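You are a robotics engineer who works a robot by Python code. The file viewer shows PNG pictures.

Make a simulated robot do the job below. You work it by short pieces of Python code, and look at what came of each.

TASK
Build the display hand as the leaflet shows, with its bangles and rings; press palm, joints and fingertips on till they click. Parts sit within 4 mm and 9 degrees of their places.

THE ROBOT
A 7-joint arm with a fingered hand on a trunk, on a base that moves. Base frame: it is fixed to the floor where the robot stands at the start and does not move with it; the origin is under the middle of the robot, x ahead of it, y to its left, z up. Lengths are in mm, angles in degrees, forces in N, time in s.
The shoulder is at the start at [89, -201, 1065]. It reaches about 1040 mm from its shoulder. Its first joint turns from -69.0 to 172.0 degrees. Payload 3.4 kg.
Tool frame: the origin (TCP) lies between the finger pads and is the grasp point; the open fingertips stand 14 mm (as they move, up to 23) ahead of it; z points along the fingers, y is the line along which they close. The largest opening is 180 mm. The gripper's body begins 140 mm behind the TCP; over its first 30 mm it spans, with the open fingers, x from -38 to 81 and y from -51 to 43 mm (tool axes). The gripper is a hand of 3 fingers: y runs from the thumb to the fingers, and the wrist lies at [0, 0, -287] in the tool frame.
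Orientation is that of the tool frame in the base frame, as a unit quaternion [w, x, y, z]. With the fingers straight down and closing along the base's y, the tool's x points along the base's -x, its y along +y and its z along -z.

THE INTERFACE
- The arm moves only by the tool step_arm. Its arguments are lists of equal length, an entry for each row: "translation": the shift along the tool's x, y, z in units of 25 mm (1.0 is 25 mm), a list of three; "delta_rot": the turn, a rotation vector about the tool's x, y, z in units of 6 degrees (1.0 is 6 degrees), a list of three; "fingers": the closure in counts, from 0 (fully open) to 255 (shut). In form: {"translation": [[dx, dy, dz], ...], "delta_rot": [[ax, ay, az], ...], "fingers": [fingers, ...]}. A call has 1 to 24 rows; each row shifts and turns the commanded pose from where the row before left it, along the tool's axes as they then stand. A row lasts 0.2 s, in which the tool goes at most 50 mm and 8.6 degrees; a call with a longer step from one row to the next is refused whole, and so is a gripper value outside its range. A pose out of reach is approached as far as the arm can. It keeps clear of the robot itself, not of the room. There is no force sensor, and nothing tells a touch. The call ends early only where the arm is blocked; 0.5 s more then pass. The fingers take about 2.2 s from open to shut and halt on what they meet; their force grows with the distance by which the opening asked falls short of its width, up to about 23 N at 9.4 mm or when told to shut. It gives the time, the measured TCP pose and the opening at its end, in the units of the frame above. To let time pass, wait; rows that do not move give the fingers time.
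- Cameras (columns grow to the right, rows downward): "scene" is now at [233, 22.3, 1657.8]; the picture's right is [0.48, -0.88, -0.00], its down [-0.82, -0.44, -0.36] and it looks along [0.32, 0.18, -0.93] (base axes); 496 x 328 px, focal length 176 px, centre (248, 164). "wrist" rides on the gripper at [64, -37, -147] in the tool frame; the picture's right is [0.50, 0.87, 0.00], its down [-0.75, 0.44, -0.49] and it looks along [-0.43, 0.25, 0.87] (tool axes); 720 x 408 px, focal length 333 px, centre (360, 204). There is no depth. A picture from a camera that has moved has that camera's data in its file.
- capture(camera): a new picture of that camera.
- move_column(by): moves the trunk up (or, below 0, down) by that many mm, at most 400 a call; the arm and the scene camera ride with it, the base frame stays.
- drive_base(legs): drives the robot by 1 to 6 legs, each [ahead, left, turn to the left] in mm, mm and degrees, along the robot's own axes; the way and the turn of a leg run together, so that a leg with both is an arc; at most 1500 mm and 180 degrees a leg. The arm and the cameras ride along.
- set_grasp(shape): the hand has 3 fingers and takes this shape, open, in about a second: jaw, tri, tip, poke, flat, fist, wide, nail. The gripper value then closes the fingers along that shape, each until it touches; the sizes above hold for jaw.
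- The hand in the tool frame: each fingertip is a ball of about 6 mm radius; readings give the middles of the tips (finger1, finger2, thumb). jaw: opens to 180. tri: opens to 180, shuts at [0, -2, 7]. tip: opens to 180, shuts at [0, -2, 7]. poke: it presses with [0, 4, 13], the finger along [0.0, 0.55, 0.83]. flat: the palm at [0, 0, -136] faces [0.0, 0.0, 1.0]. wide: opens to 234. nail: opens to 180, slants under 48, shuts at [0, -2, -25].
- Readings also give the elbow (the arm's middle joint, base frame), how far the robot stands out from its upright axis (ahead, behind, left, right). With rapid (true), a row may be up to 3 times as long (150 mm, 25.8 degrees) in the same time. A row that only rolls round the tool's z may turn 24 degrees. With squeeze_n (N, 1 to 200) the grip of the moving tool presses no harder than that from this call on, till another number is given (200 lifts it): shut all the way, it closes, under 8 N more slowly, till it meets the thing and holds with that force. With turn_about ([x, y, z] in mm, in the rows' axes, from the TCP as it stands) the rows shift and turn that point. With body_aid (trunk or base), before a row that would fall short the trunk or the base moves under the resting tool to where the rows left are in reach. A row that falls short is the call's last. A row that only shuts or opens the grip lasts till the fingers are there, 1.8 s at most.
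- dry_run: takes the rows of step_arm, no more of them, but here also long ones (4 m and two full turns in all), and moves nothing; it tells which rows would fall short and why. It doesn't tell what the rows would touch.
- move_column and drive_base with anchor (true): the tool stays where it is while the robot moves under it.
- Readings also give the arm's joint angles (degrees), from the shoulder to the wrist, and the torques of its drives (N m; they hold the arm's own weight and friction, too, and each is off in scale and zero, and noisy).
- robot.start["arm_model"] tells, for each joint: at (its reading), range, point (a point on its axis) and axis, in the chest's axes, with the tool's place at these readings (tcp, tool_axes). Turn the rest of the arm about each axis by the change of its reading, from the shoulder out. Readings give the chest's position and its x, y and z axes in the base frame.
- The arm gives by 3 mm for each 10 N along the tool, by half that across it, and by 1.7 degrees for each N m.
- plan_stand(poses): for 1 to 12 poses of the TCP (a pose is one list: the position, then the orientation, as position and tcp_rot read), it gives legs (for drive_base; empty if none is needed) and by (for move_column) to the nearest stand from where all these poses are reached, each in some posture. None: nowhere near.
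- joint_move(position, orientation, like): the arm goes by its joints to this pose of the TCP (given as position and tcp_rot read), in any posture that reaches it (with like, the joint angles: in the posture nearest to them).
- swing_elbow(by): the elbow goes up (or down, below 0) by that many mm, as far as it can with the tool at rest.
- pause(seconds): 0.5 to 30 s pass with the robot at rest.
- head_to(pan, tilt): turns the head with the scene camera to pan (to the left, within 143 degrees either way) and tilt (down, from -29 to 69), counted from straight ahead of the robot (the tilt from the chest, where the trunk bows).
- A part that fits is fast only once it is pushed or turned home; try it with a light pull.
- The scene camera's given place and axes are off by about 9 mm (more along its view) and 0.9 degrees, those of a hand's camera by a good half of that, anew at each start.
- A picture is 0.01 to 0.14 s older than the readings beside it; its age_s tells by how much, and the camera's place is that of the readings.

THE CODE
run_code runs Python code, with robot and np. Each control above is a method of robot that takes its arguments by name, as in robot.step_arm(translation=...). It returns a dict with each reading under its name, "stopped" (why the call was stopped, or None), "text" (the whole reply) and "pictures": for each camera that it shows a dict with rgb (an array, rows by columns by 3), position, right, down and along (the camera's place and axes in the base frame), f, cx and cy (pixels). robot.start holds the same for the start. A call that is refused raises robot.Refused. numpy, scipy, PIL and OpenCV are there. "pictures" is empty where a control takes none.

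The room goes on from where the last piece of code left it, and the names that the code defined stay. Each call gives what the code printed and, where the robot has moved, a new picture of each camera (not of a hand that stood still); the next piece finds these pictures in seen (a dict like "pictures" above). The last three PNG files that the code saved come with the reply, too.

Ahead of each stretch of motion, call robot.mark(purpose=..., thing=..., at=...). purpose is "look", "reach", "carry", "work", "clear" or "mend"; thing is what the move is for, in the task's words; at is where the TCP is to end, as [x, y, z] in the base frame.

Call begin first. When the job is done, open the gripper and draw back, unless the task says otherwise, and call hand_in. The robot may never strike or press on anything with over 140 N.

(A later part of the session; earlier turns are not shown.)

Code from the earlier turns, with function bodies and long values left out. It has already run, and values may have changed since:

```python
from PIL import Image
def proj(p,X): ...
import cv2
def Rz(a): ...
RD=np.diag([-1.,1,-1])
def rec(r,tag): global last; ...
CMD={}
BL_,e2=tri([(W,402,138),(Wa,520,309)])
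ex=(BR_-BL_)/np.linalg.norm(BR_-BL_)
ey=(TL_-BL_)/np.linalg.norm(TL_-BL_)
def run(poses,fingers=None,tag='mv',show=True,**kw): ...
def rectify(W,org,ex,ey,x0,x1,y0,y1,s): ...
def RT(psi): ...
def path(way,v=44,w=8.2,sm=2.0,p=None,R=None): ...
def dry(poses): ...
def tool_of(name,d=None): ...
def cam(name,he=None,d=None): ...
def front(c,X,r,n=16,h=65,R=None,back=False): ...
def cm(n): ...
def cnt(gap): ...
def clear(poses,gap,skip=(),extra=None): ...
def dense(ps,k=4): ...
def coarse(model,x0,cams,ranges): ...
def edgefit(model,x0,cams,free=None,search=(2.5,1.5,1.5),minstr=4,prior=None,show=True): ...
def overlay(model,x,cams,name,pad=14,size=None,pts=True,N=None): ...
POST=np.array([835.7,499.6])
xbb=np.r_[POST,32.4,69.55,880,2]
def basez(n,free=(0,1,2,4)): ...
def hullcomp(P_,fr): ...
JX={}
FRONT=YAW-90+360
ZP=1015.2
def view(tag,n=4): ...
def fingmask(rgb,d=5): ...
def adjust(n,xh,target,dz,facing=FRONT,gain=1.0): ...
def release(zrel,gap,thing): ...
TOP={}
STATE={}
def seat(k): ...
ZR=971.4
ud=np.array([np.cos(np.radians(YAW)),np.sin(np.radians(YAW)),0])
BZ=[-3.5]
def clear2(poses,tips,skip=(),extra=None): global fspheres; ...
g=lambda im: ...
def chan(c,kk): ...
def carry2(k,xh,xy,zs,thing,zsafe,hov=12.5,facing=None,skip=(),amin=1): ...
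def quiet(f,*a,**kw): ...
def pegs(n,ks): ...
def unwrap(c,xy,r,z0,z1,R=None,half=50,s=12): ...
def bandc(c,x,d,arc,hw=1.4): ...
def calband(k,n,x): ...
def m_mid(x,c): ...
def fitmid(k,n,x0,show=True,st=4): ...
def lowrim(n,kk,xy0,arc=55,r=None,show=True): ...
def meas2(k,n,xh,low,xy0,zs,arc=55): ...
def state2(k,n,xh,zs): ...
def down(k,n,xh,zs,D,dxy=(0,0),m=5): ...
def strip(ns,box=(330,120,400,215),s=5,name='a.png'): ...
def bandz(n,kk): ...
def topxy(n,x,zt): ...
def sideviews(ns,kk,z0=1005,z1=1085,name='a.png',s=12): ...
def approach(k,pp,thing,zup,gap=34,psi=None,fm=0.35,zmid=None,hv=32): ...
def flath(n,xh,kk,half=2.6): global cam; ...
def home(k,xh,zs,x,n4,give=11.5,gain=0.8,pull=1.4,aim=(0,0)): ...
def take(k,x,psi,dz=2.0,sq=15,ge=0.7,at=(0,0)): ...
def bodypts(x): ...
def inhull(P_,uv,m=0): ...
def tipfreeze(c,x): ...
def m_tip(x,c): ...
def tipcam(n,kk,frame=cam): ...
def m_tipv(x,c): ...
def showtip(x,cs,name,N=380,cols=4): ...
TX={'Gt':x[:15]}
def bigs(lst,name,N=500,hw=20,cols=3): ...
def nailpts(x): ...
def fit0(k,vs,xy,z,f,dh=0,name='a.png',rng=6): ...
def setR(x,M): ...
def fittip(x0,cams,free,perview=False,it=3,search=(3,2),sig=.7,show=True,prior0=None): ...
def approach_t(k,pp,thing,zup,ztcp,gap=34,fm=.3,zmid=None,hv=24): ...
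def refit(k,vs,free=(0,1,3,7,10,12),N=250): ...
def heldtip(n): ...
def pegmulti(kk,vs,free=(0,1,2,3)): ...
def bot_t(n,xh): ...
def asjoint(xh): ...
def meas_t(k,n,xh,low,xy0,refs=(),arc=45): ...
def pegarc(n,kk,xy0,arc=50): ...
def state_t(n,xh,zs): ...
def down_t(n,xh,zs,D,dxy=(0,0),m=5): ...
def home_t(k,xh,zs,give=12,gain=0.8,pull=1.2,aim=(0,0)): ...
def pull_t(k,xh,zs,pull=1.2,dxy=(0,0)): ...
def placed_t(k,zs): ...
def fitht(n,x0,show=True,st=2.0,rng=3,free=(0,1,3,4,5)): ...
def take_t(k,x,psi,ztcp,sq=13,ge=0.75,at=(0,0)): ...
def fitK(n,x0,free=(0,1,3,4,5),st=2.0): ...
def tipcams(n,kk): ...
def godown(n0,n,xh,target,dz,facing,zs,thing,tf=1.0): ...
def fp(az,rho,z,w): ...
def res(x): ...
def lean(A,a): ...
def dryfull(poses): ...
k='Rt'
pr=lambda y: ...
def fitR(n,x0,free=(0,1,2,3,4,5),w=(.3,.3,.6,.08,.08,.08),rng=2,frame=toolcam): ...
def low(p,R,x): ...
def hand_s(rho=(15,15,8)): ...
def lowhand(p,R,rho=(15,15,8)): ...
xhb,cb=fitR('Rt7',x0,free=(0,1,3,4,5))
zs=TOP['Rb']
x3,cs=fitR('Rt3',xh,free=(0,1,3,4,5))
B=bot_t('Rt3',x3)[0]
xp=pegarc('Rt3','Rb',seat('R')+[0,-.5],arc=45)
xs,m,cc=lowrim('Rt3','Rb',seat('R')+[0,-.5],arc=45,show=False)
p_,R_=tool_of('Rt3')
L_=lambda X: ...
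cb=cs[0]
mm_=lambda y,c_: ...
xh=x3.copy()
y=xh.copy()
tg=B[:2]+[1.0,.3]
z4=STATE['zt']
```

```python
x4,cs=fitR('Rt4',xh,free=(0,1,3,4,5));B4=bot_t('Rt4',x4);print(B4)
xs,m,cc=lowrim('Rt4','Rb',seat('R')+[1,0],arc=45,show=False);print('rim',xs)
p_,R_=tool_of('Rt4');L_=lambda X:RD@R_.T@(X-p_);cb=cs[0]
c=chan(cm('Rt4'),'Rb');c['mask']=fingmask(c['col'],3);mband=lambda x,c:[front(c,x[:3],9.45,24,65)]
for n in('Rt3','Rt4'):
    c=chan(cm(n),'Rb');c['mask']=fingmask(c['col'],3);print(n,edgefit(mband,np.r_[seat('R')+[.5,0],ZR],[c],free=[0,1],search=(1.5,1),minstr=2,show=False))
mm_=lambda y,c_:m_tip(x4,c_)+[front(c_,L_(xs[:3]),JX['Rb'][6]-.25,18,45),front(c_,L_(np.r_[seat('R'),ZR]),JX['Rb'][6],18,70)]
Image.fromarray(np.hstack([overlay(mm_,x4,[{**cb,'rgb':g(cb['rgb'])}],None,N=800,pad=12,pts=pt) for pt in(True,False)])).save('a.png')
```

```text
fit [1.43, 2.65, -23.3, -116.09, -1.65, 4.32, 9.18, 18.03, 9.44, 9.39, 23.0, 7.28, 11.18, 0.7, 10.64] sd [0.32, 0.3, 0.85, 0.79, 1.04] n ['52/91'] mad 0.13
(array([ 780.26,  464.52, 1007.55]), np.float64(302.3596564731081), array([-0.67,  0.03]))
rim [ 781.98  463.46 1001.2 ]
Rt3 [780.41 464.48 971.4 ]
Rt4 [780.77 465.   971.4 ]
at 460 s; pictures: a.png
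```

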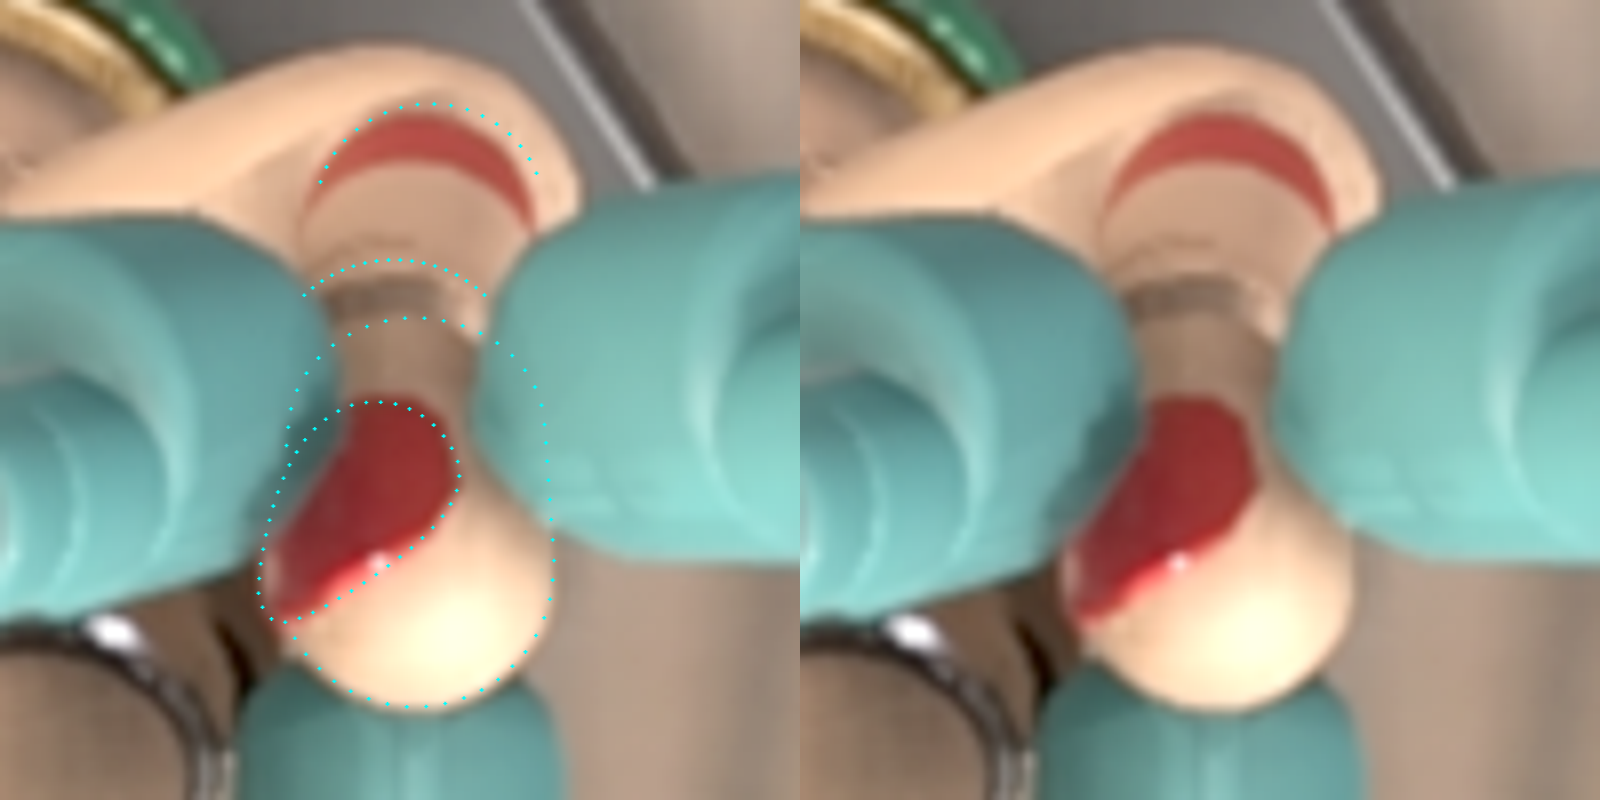

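```python
D=STATE['gap']+1.0-STATE['give']+11.5;x=down_t('Rt5',xh,zs,D,(.4,0),m=6);print('travel',z4-STATE['zt']);strip(['Rt3','Rt4','Rt5'],(330,120,400,220));x5,cs=fitR('Rt5',xh,free=(0,1,3,4,5));print(bot_t('Rt5',x5),last['fingertips'])
```

```text
Rt5 tool z 1021.72 give 10.37 (read 10.1) err [-0.6 -0.1] | in hand dxy [0.7  0.65] slip 1.77 | facing 303.7 tilt [ 1.  -0.2] | gap -1.01 | off [-2.52  2.03] if seated [-2.56  1.32] tq [9.83, 14.01, 2.77]
travel 8.481533778887751
fit [1.53, 4.25, -23.3, -114.69, 1.59, 7.59, 9.18, 18.03, 9.44, 9.39, 23.0, 7.28, 11.18, 0.7, 10.64] sd [0.29, 0.32, 0.96, 0.9, 0.97] n ['52/90'] mad 0.15
(array([778.63, 466.98, 998.46]), np.float64(303.9115969471046), array([3.82, 0.97])) [[10.6, 6.2, 5.9], [-13.0, 7.8, 6.8], [-0.8, -9.9, 6.2]]
at 462 s; pictures: scene, wrist, a.png
```

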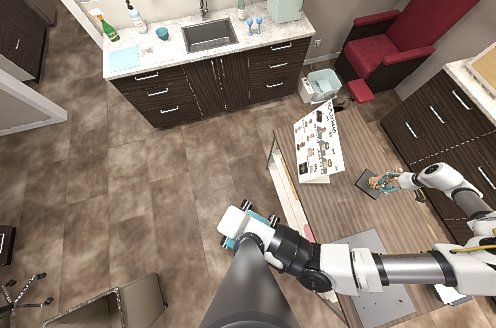

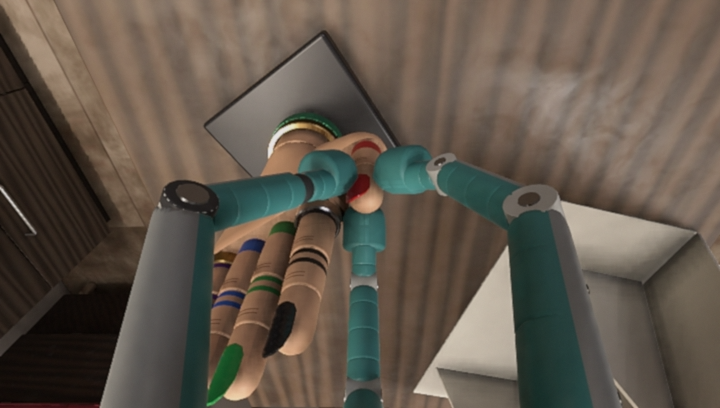

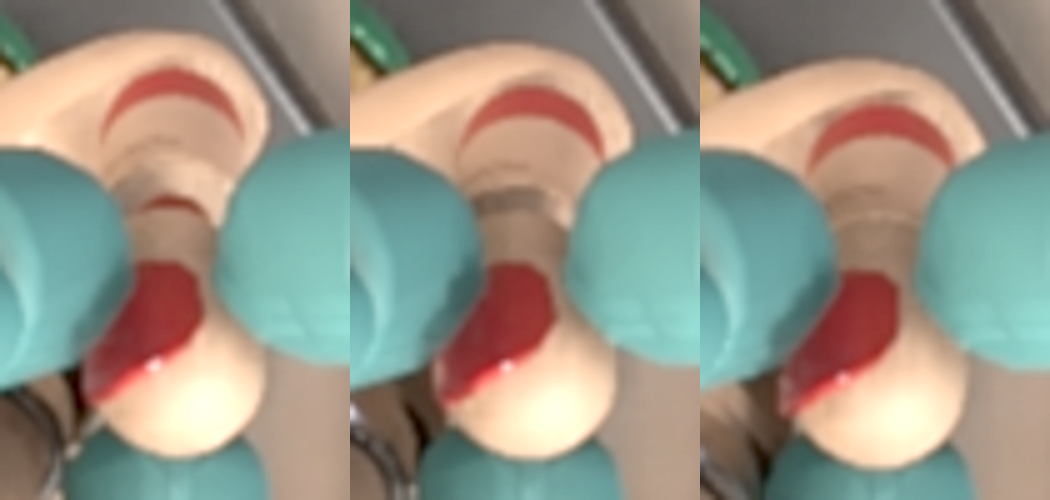

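```python
z,x=pull_t(k,xh,zs,pull=1.0);sideviews(['Rt3','Rt4','Rt5','Rt6'],'R',955,1040,s=10)
```

```text
Rt6 tool z 1023.65 give -0.72 (read -1.0) err [1.2 0.1] | in hand dxy [0.36 0.13] slip 0.65 | facing 304.6 tilt [3.8 0.5] | gap -0.20 | off [-1.03  2.03] if seated [-1.04  1.83] tq [20.01, 21.61, 7.11]
neutral 1023.12
at 463 s; pictures: scene, wrist, a.png
```

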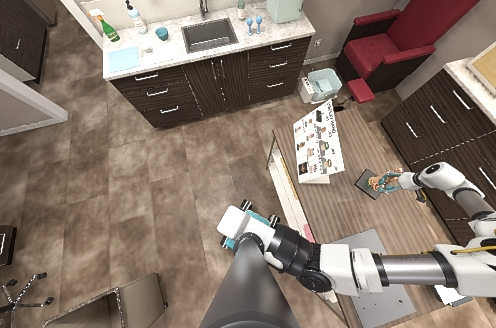

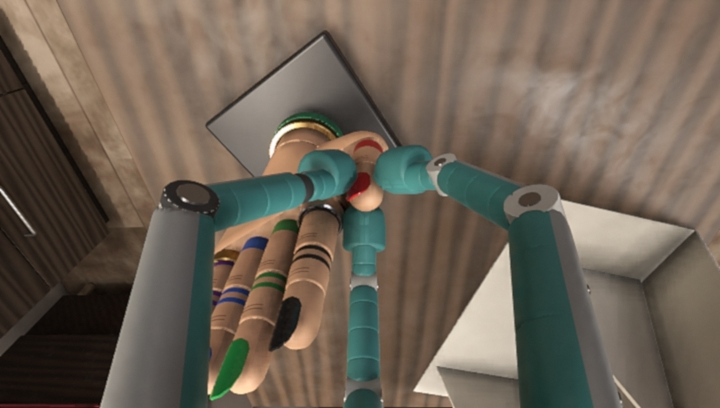

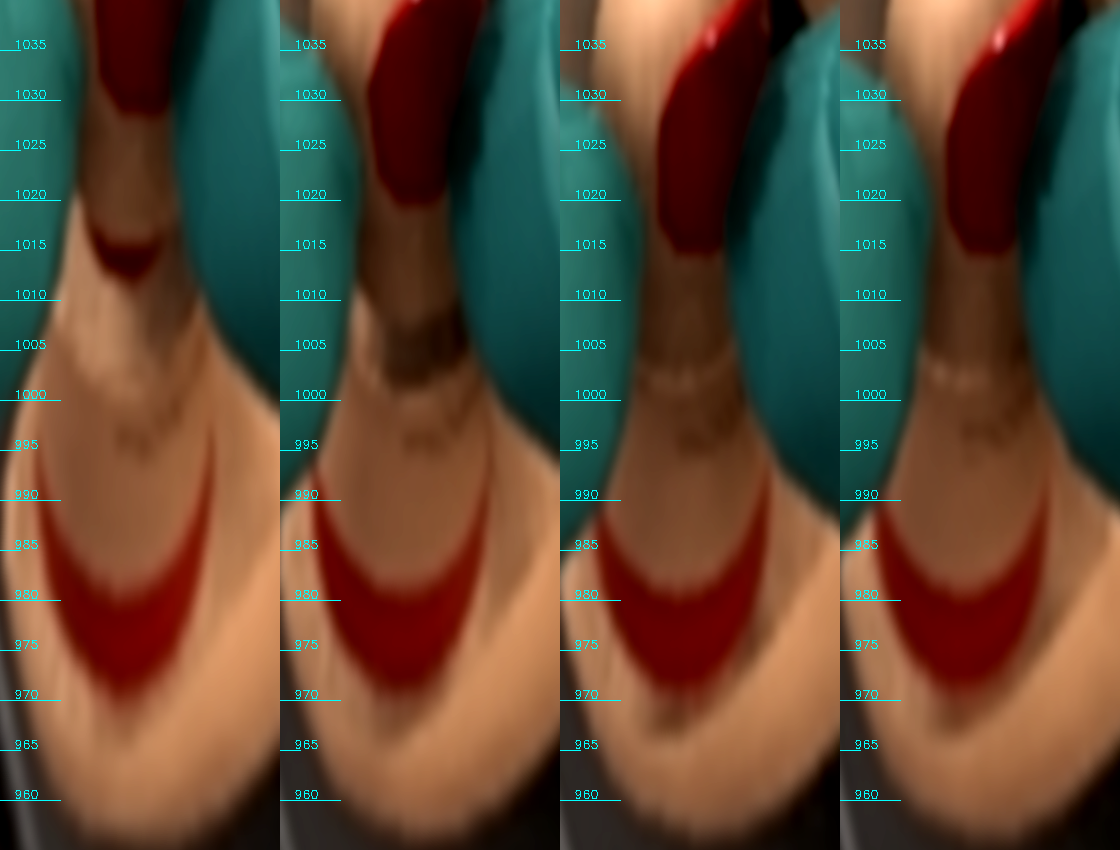

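```python
nf=Rz(FRONT)@[1,0,0];e1=np.r_[ud[:2],0];ims=[]
for n in('Rt3','Rt6'):
    c=cam(n);ims.append(rectify(c,np.r_[POST,0]+8.5*nf,e1,np.array([0,0,1.]),-80,55,940,1125,5))
Image.fromarray(g(np.hstack(ims))).save('a.png')
c=cam('leaf2');print(c['position'],BL_,ex,ey)
Image.fromarray(rectify(c,BL_,ex,ey,-10,425,-10,305,3.5)).save('b.png')
```

```text
[ 305.32  778.99 1139.75] [ 520.43 1017.38  875.1 ] [-0.25 -0.97 -0.01] [ 0.47 -0.13  0.87]
at 463 s; pictures: a.png, b.png
```

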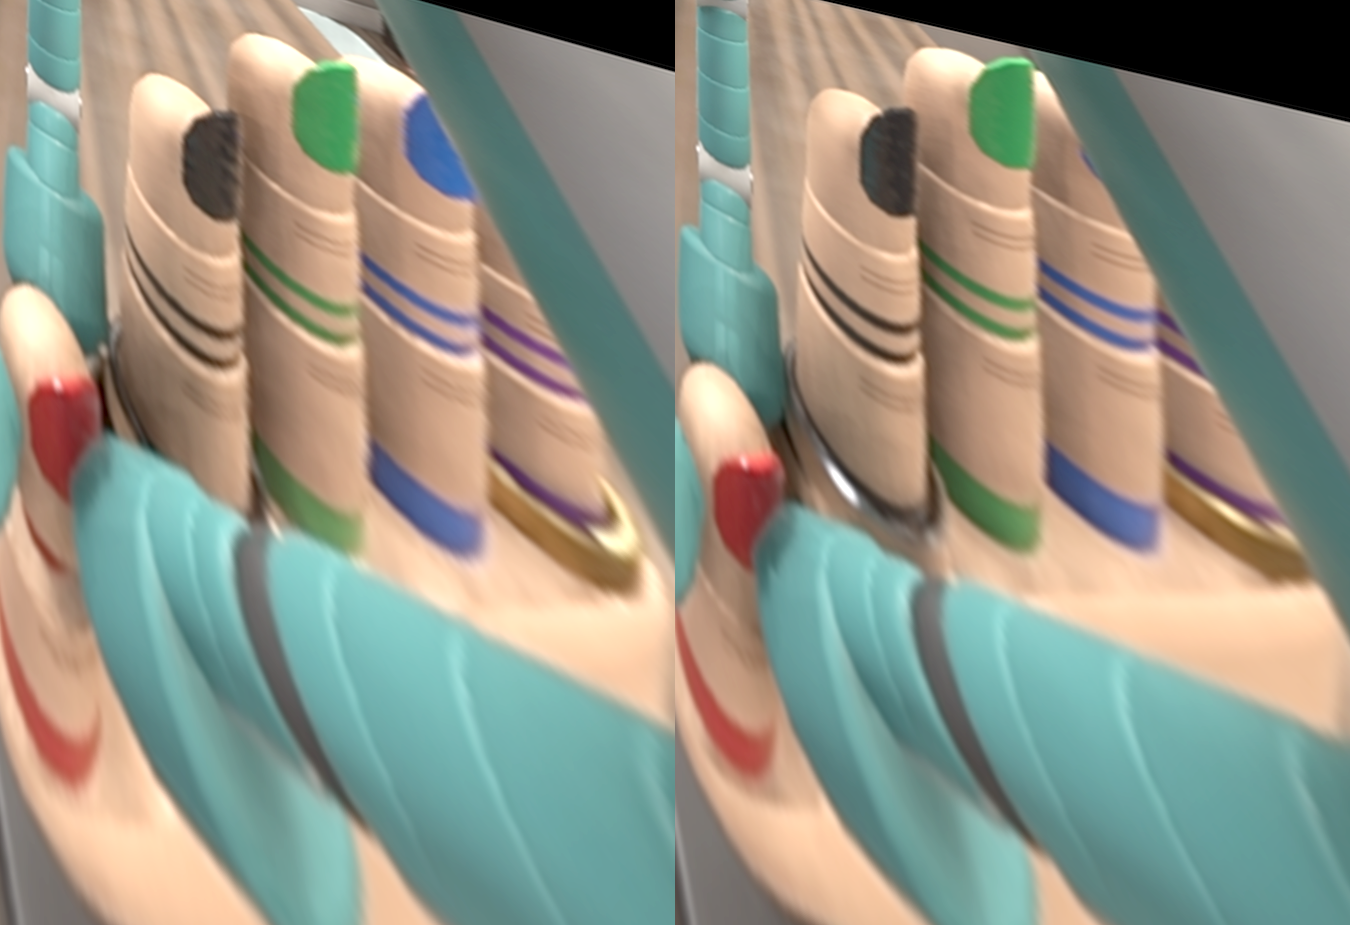

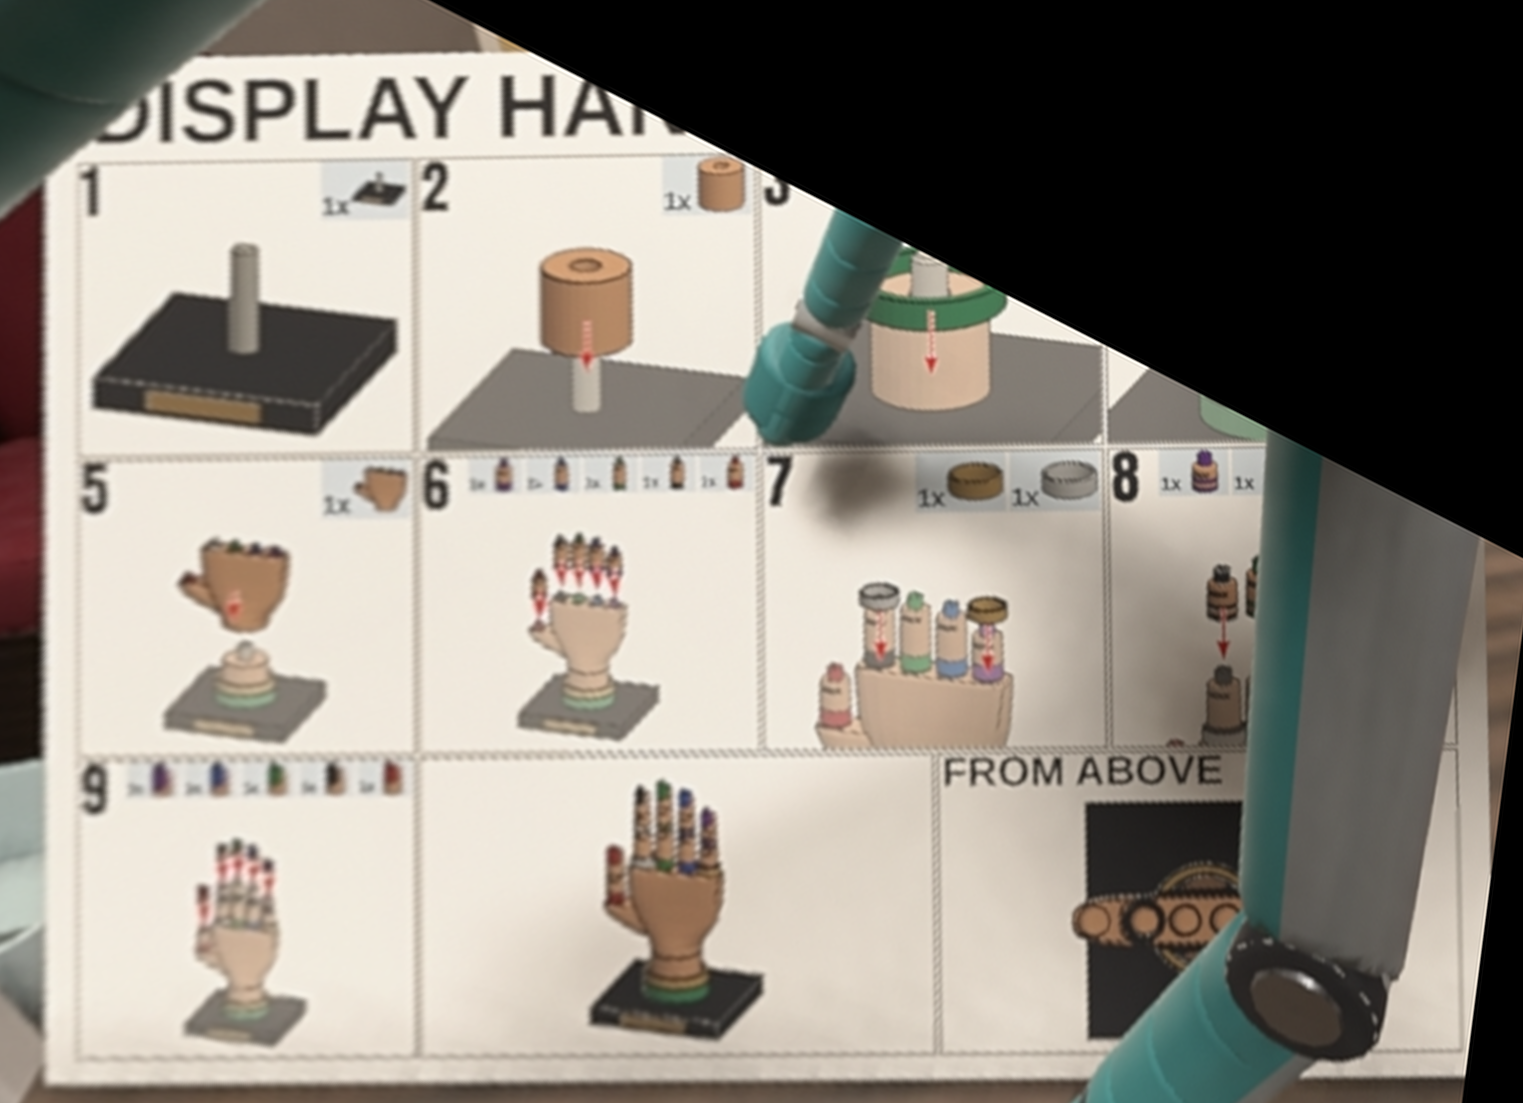

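```python
placed_t('Rt',1001.0)
def retreat(p0,R0):
    Rf=lean(280,35)@RT(70);pf=np.array([848,335,1100.])
    return path([(np.r_[p0[:2]+[-1.5,-1],1065],R0,14),(np.r_[p0[:2]+[-8,-6],1130],R0,30),(np.r_[815,390,1128],lean(280,18)@RT(64)),(pf,Rf,30)],p=p0,R=R0)
p0=np.r_[CMD['p'][:2],z+.3];ps=retreat(p0,CMD['R']);n=len(ps)
gaps=[34]*(n-5)+[60,90,120,150,180]
print(n,dry(ps),[clear([q],g_)[0] for q,g_ in zip(ps,gaps)],clear(dense(ps)[:60],34),clear([ps[-1]],180))
assert dry(ps).startswith('every') and min(clear([q],g_)[0][0][0] for q,g_ in zip(ps,gaps))>2
release(z+.3,34,'red thumb fingertip');print(last['finger_gap'])
robot.mark(purpose='clear',thing='display hand',at=[848.,335.,1100.])
r=run(ps,[cnt(g_) for g_ in gaps]);view('fin',n=16)
c=cam('fin');Image.fromarray(g(rectify(c,np.r_[POST,0]+8.5*nf,e1,np.array([0,0,1.]),-90,90,850,1130,4.5))).save('a.png')
```

```text
12 every row is in reach [((4.4, 0), 'palm'), ((5.0, 0), 'Kb'), ((5.4, 0), 'Kb'), ((6.7, 0), 'Kt'), ((8.0, 0), 'Kt'), ((16.6, 0), 'Kt'), ((24.3, 0), 'Kt'), ((32.3, 0), 'Kt'), ((45.8, 0), 'Kt'), ((59.0, 0), 'Kt'), ((69.2, 0), 'Kt'), ((70.2, 0), 'Kt')] [((3.5, 0), 'palm'), ((4.8, 1), 'Kb'), ((5.6, 0), 'Kt')] [((70.2, 0), 'Kt'), ((70.6, 0), 'Gt'), ((85.2, 0), 'Bt')]
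34.6
t 467.3 pos [849.3, 332.6, 1101.5] err [ 1.3 -2.4  1.5] ang [ 0.15 -0.1  -0.19] gap 129.6 q [-18.4, 103.7, -9.4, 59.0, -26.9, 74.2, 22.7] chest [61.7, 402.4, 1321.7]
at 468 s; pictures: scene, wrist, a.png
```

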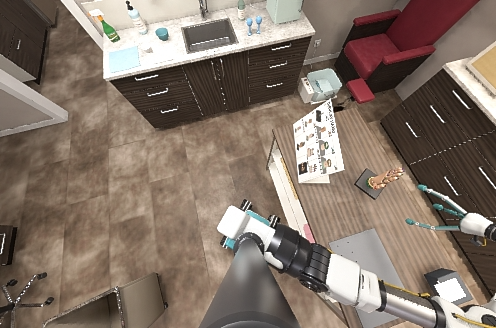

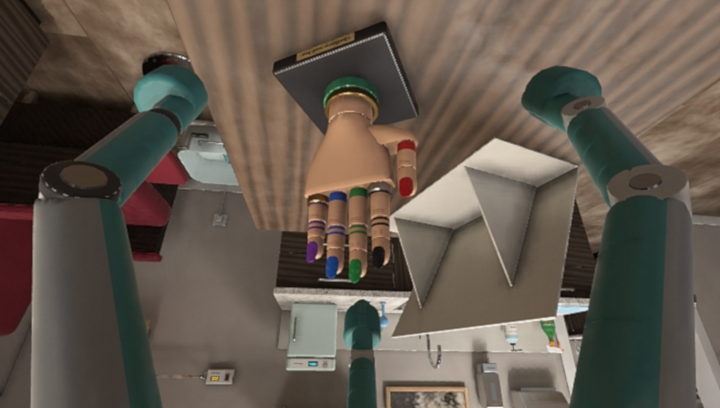

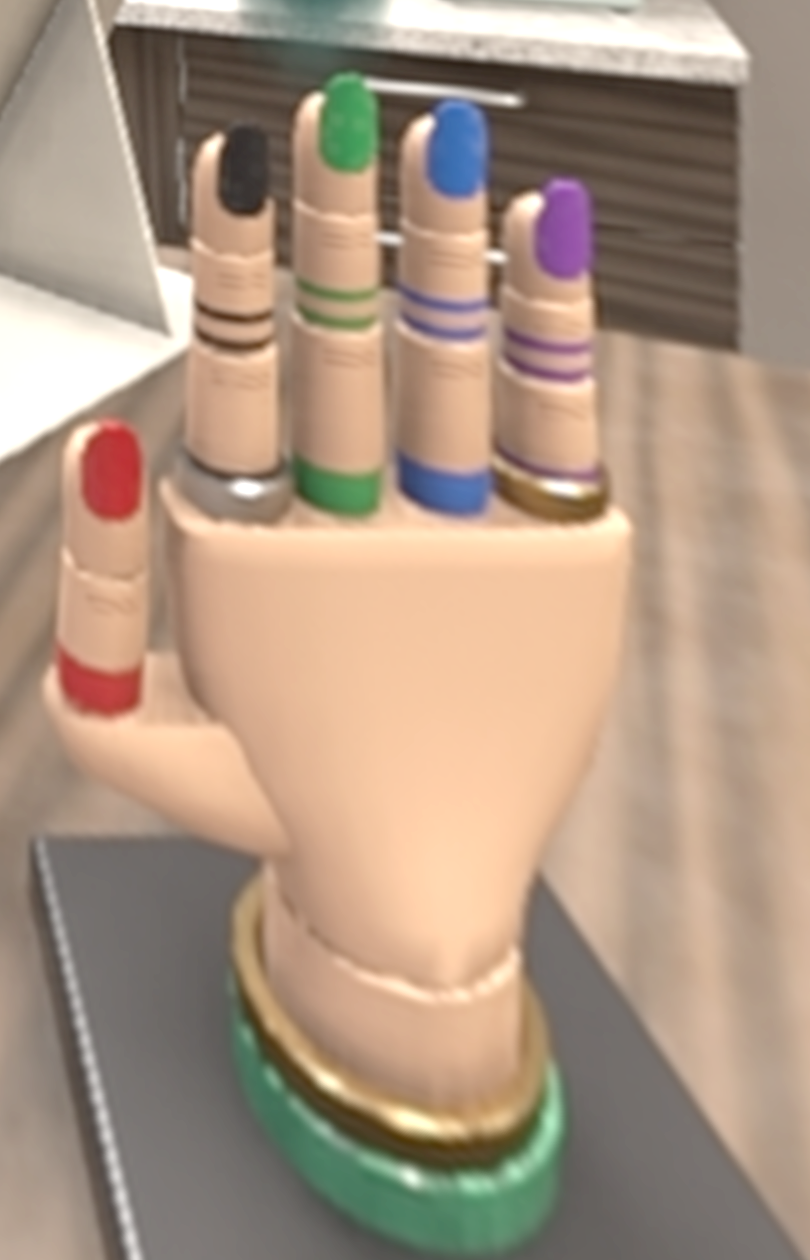

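```python
from PIL import ImageDraw
c=cam('fin');b=basez('fin');print('base',(b-xbb).round(2))
res={}
for kk,low_ in[('Kt','Km'),('Gt','Gm'),('Bt','Bm'),('Pt','Pm'),('Rt','Rb')]:
    x=(xhb if kk=='Rt' else TX[kk]).copy();x[:6]=[*seat(kk),TOP[low_],FRONT,0,0]
    vs=['fin']+{'Kt':['Rt3','Rt6'],'Gt':['Kt5','Kt6','Rt3'],'Bt':['Kt5','Kt6'],'Pt':['Kt5','Kt6'],'Rt':[]}[kk]
    out=[]
    for n in vs:
        cc=cam(n);a=cc['rgb'].astype(np.float32);R_,G_,B_=a[...,0],a[...,1],a[...,2];S=R_+G_+B_+30
        w={'P':(B_-G_)/S*900+100,'B':(B_-R_)/S*500+100,'G':(G_-R_)/S*500+100,'K':a.mean(2),'R':(R_-G_)/S*400}[kk[0]]
        out.append((n,cc,w))
    res[kk]=(x,out)
# overlay of the nominal model on the last picture
s=6;box=(290,70,430,290);im=cv2.resize(g(c['rgb'])[box[1]:box[3],box[0]:box[2]],None,fx=s,fy=s,interpolation=cv2.INTER_LANCZOS4);im0=im.copy()
def dots(P,col=(0,255,255)):
    for u in proj(c,P):cv2.circle(im,(int((u[0]-box[0])*s),int((u[1]-box[1])*s)),1,col,-1)
for kk,(x,_) in res.items():
    f=tipfreeze(c,x);dots(hullcomp(bodypts(x),f['fb'])[0][::2]);dots(hullcomp(nailpts(x),f['fn'])[0][::2],(255,255,0))
    dots(front(c,np.r_[seat(kk),ZR if kk=='Rt' else ZP],9.45,12,80)[0])
    if kk!='Rt':dots(front(c,np.r_[seat(kk),TOP[kk[0]+'b']],9.2,12,80)[0])
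Image.fromarray(np.hstack([im[::-1,::-1],im0[::-1,::-1]])).save('a.png')
```

```text
base [ 4.16  1.53  0.15  0.   -6.6   0.  ]
at 468 s; pictures: a.png
```

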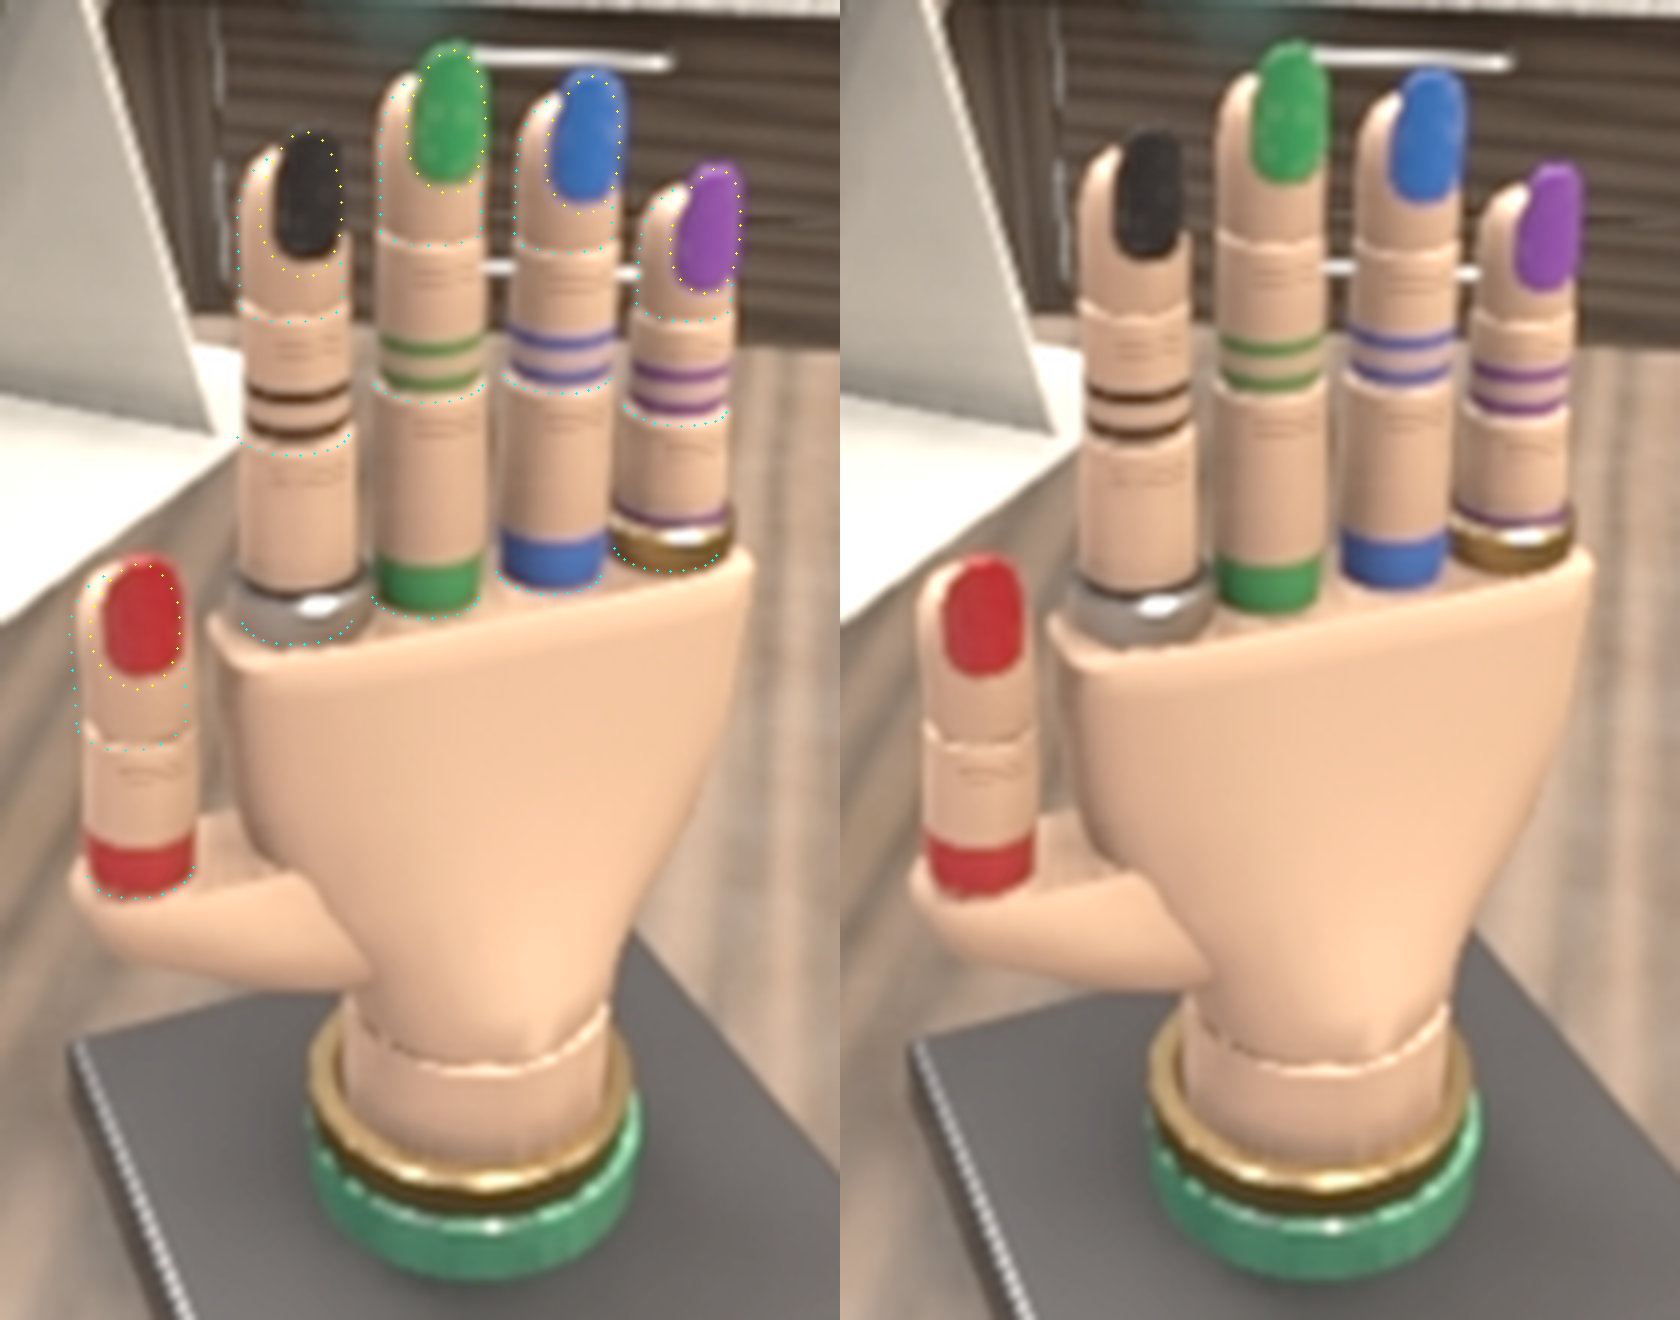

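```python
def ov(n,kks,box,s):
    c=cam(n);im=cv2.resize(g(c['rgb'])[box[1]:box[3],box[0]:box[2]],None,fx=s,fy=s,interpolation=cv2.INTER_LANCZOS4)
    def dots(P,col=(0,255,255)):
        for u in proj(c,P):cv2.circle(im,(int((u[0]-box[0])*s),int((u[1]-box[1])*s)),1,col,-1)
    for kk in kks:
        x=res[kk][0];f=tipfreeze(c,x);dots(hullcomp(bodypts(x),f['fb'])[0]);dots(hullcomp(nailpts(x),f['fn'])[0],(255,255,0))
        dots(front(c,np.r_[seat(kk),ZP],9.45,12,70)[0]);dots(front(c,np.r_[seat(kk),TOP[kk[0]+'b']],9.2,12,70)[0])
    return im
Image.fromarray(ov('Rt6',['Kt','Gt','Bt'],(195,195,350,405),5)).save('a.png')
Image.fromarray(ov('Kt6',['Gt','Bt','Pt'],(230,170,350,260),9)).save('b.png')
# nail direction: centre of each nail against the middle of its fingertip, in the last picture
c=cam('fin')
for kk,(x,out) in res.items():
    _,cc,w=out[0];cn={**c,'part':'n','rgb':np.repeat(np.clip(w,0,255)[...,None],3,2),'mask':None}
    y=x.copy();y[:3]+=c['right']*-.7
    y,_=fittip(y,[{**c,'part':'b','mask':None},cn],[0,2,3,11],search=(1.5,1.25),show=False)
    print(kk,'dx %.1f dz %.1f facing %.1f (front %.1f)'%(y[0]-x[0],y[2]-x[2],y[3],FRONT))
```

```text
Kt dx 0.2 dz 1.1 facing 309.0 (front 302.4)
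Gt dx 0.3 dz 0.6 facing 315.9 (front 302.4)
Bt dx 0.0 dz 0.4 facing 305.4 (front 302.4)
Pt dx 0.4 dz -0.0 facing 315.3 (front 302.4)
Rt dx 1.2 dz 1.3 facing 302.3 (front 302.4)
at 468 s; pictures: a.png, b.png
```

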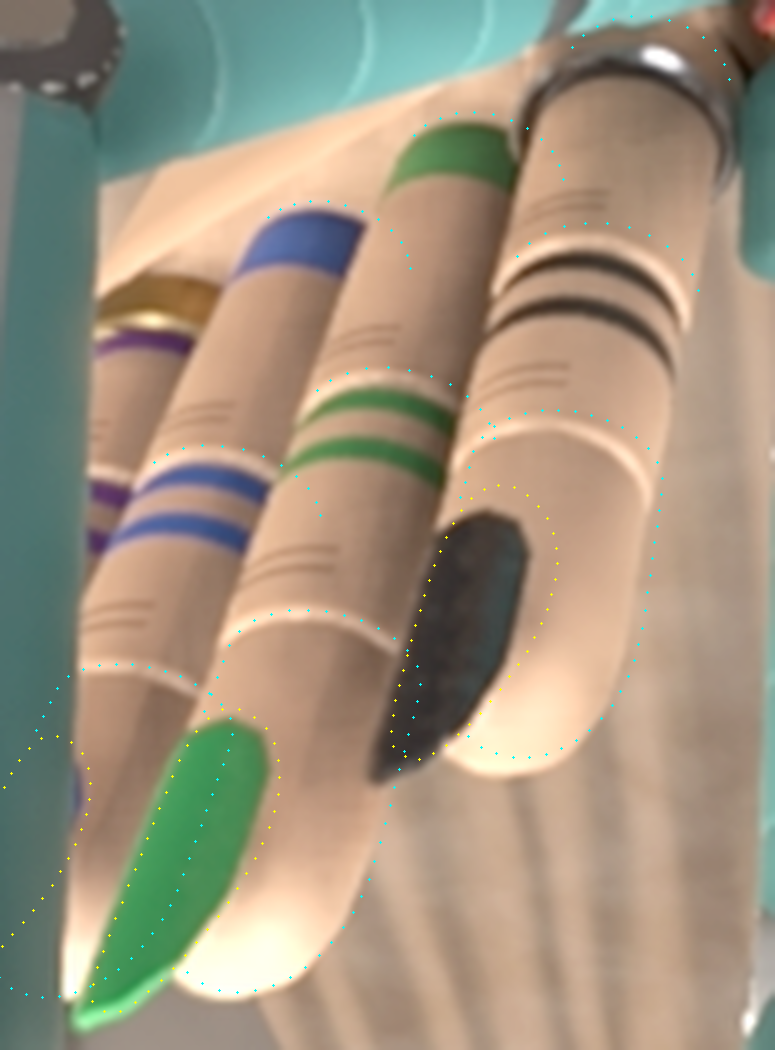

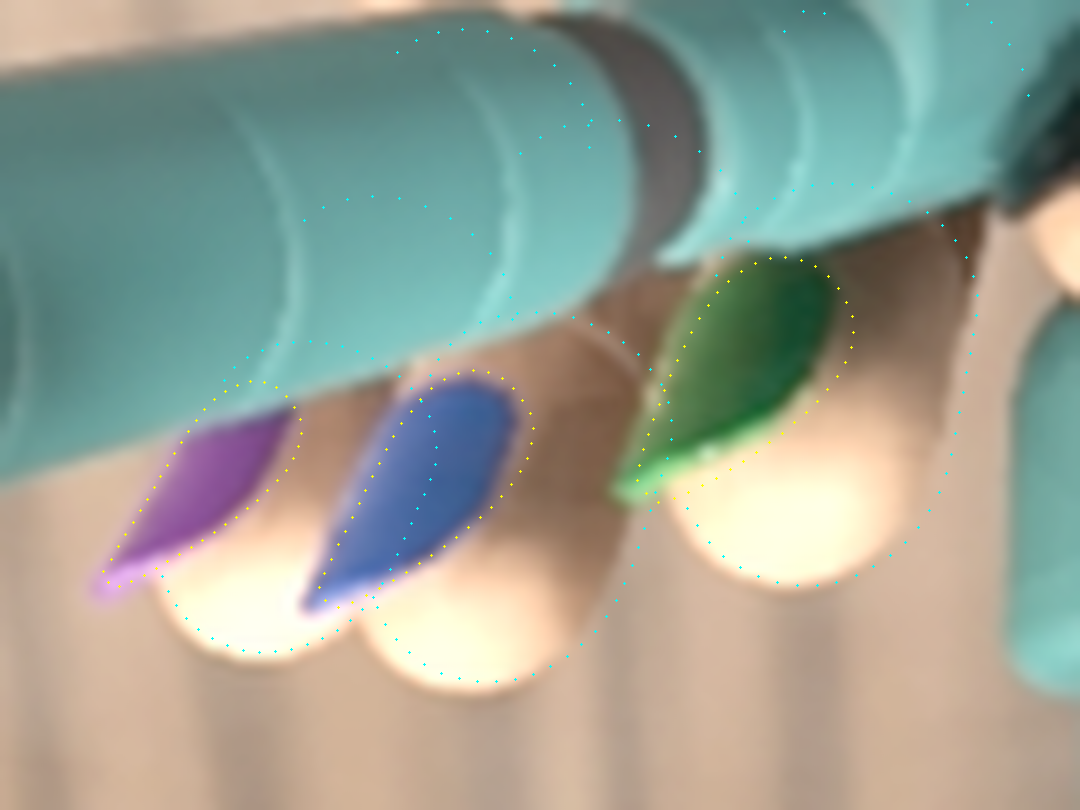

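```python
def wchan(a,kk):
    a=a.astype(np.float32);R_,G_,B_=a[...,0],a[...,1],a[...,2];S=R_+G_+B_+30
    return {'P':(B_-G_)/S*900+100,'B':(B_-R_)/S*500+100,'G':(G_-R_)/S*500+100,'K':a.mean(2),'R':(R_-G_)/S*400}[kk[0]]
ims=[]
for kk,vs in[('Gt',['Kt4','Kt5','Kt6','Rt3','Rt4','fin']),('Pt',['Kt4','Kt5','Kt6','Gt6','fin']),('Bt',['Kt4','Kt5','Kt6','fin']),('Kt',['Rt3','Rt4','Rt6','fin'])]:
    x=res[kk][0];o=[]
    for n in vs:
        c=cam(n);c['mask']=fingmask(c['rgb'],3) if kk!='Gt' else (fingmask(c['rgb'],3)&~cv2.dilate((wchan(c['rgb'],'G')>130).astype(np.uint8)&(c['rgb'][...,2]<.75*c['rgb'][...,1]).astype(np.uint8),np.ones((7,7),np.uint8)).astype(bool)).astype(np.uint8)
        y=coarse(m_tip,x,[tipfreeze(c,x)],{0:np.arange(-2,2.1,.5),1:np.arange(-2,2.1,.5)});y0=y.copy()
        y,cs=fittip(y,[c],[0,1,3,10,11,12],search=(1.5,1.25),show=False,prior0=lambda u:(u[6:15]-y0[6:15])*.5);o.append((n,(y[:2]-x[:2]).round(1),round(y[3],1),round(y[11],1)))
        if n in('Kt6','Rt3','fin') and kk in('Gt','Pt'):ims.append(overlay(m_tip,y,[{**cs[0],'rgb':g(c['rgb'])}],None,N=400))
    print(kk,o)
Image.fromarray(np.hstack(ims)).save('a.png')
```

```text
Gt [('Kt4', array([ 0.8, -0.3]), np.float64(304.0), np.float64(6.4)), ('Kt5', array([ 0.9, -0.2]), np.float64(302.9), np.float64(6.4)), ('Kt6', array([ 0.9, -0.2]), np.float64(303.5), np.float64(6.4)), ('Rt3', array([ 0.3, -0.1]), np.float64(304.0), np.float64(6.6)), ('Rt4', array([1.2, 1.5]), np.float64(302.7), np.float64(6.2)), ('fin', array([-0.7,  1.1]), np.float64(312.8), np.float64(7.2))]
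Pt [('Kt4', array([0.1, 0.5]), np.float64(305.9), np.float64(6.4)), ('Kt5', array([0.2, 0.5]), np.float64(308.5), np.float64(6.4)), ('Kt6', array([0.3, 0.6]), np.float64(305.1), np.float64(5.9)), ('Gt6', array([-0. ,  0.2]), np.float64(303.9), np.float64(6.4)), ('fin', array([-0.4, -0.2]), np.float64(312.7), np.float64(6.9))]
Bt [('Kt4', array([1.1, 0.6]), np.float64(300.2), np.float64(6.1)), ('Kt5', array([1.2, 0.6]), np.float64(291.9), np.float64(5.3)), ('Kt6', array([1.3, 0.6]), np.float64(299.0), np.float64(6.4)), ('fin', array([-0. ,  0.7]), np.float64(312.7), np.float64(7.4))]
Kt [('Rt3', array([0.9, 1.2]), np.float64(297.8), np.float64(5.1)), ('Rt4', array([1.5, 2.6]), np.float64(305.1), np.float64(6.2)), ('Rt6', array([1.5, 2.4]), np.float64(308.9), np.float64(6.8)), ('fin', array([-0.6,  3. ]), np.float64(310.6), np.float64(6.4))]
at 468 s; pictures: a.png
```

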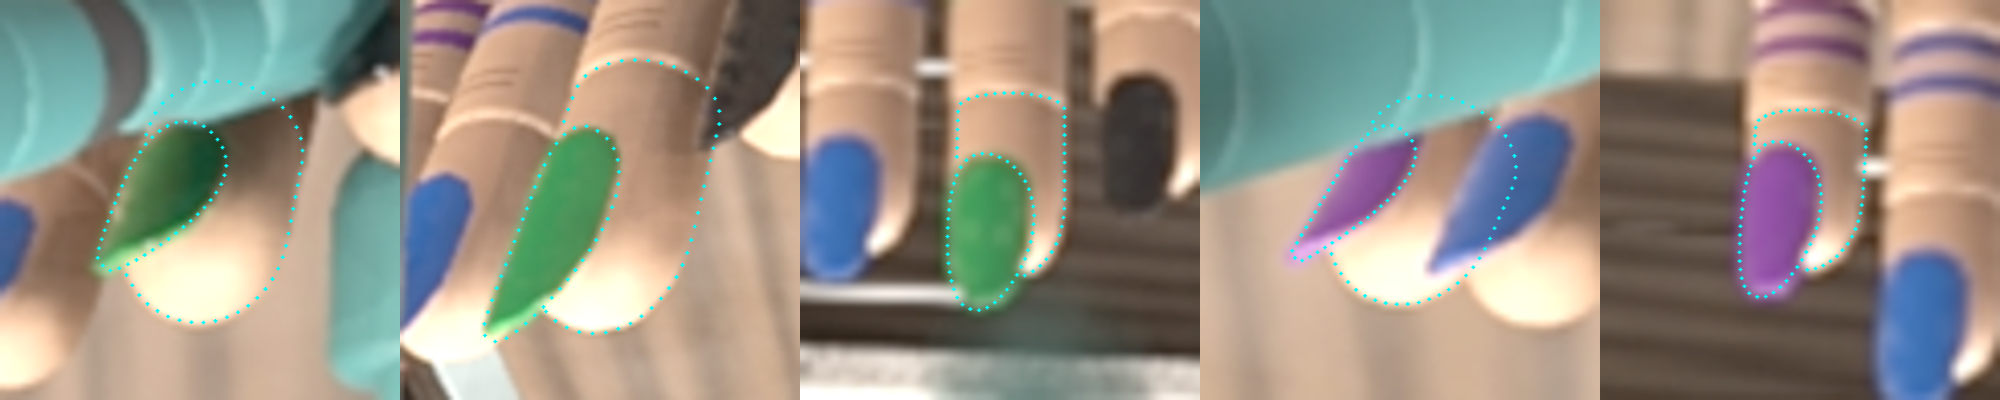

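Request:
hand_in()

```text
Handed in.
```

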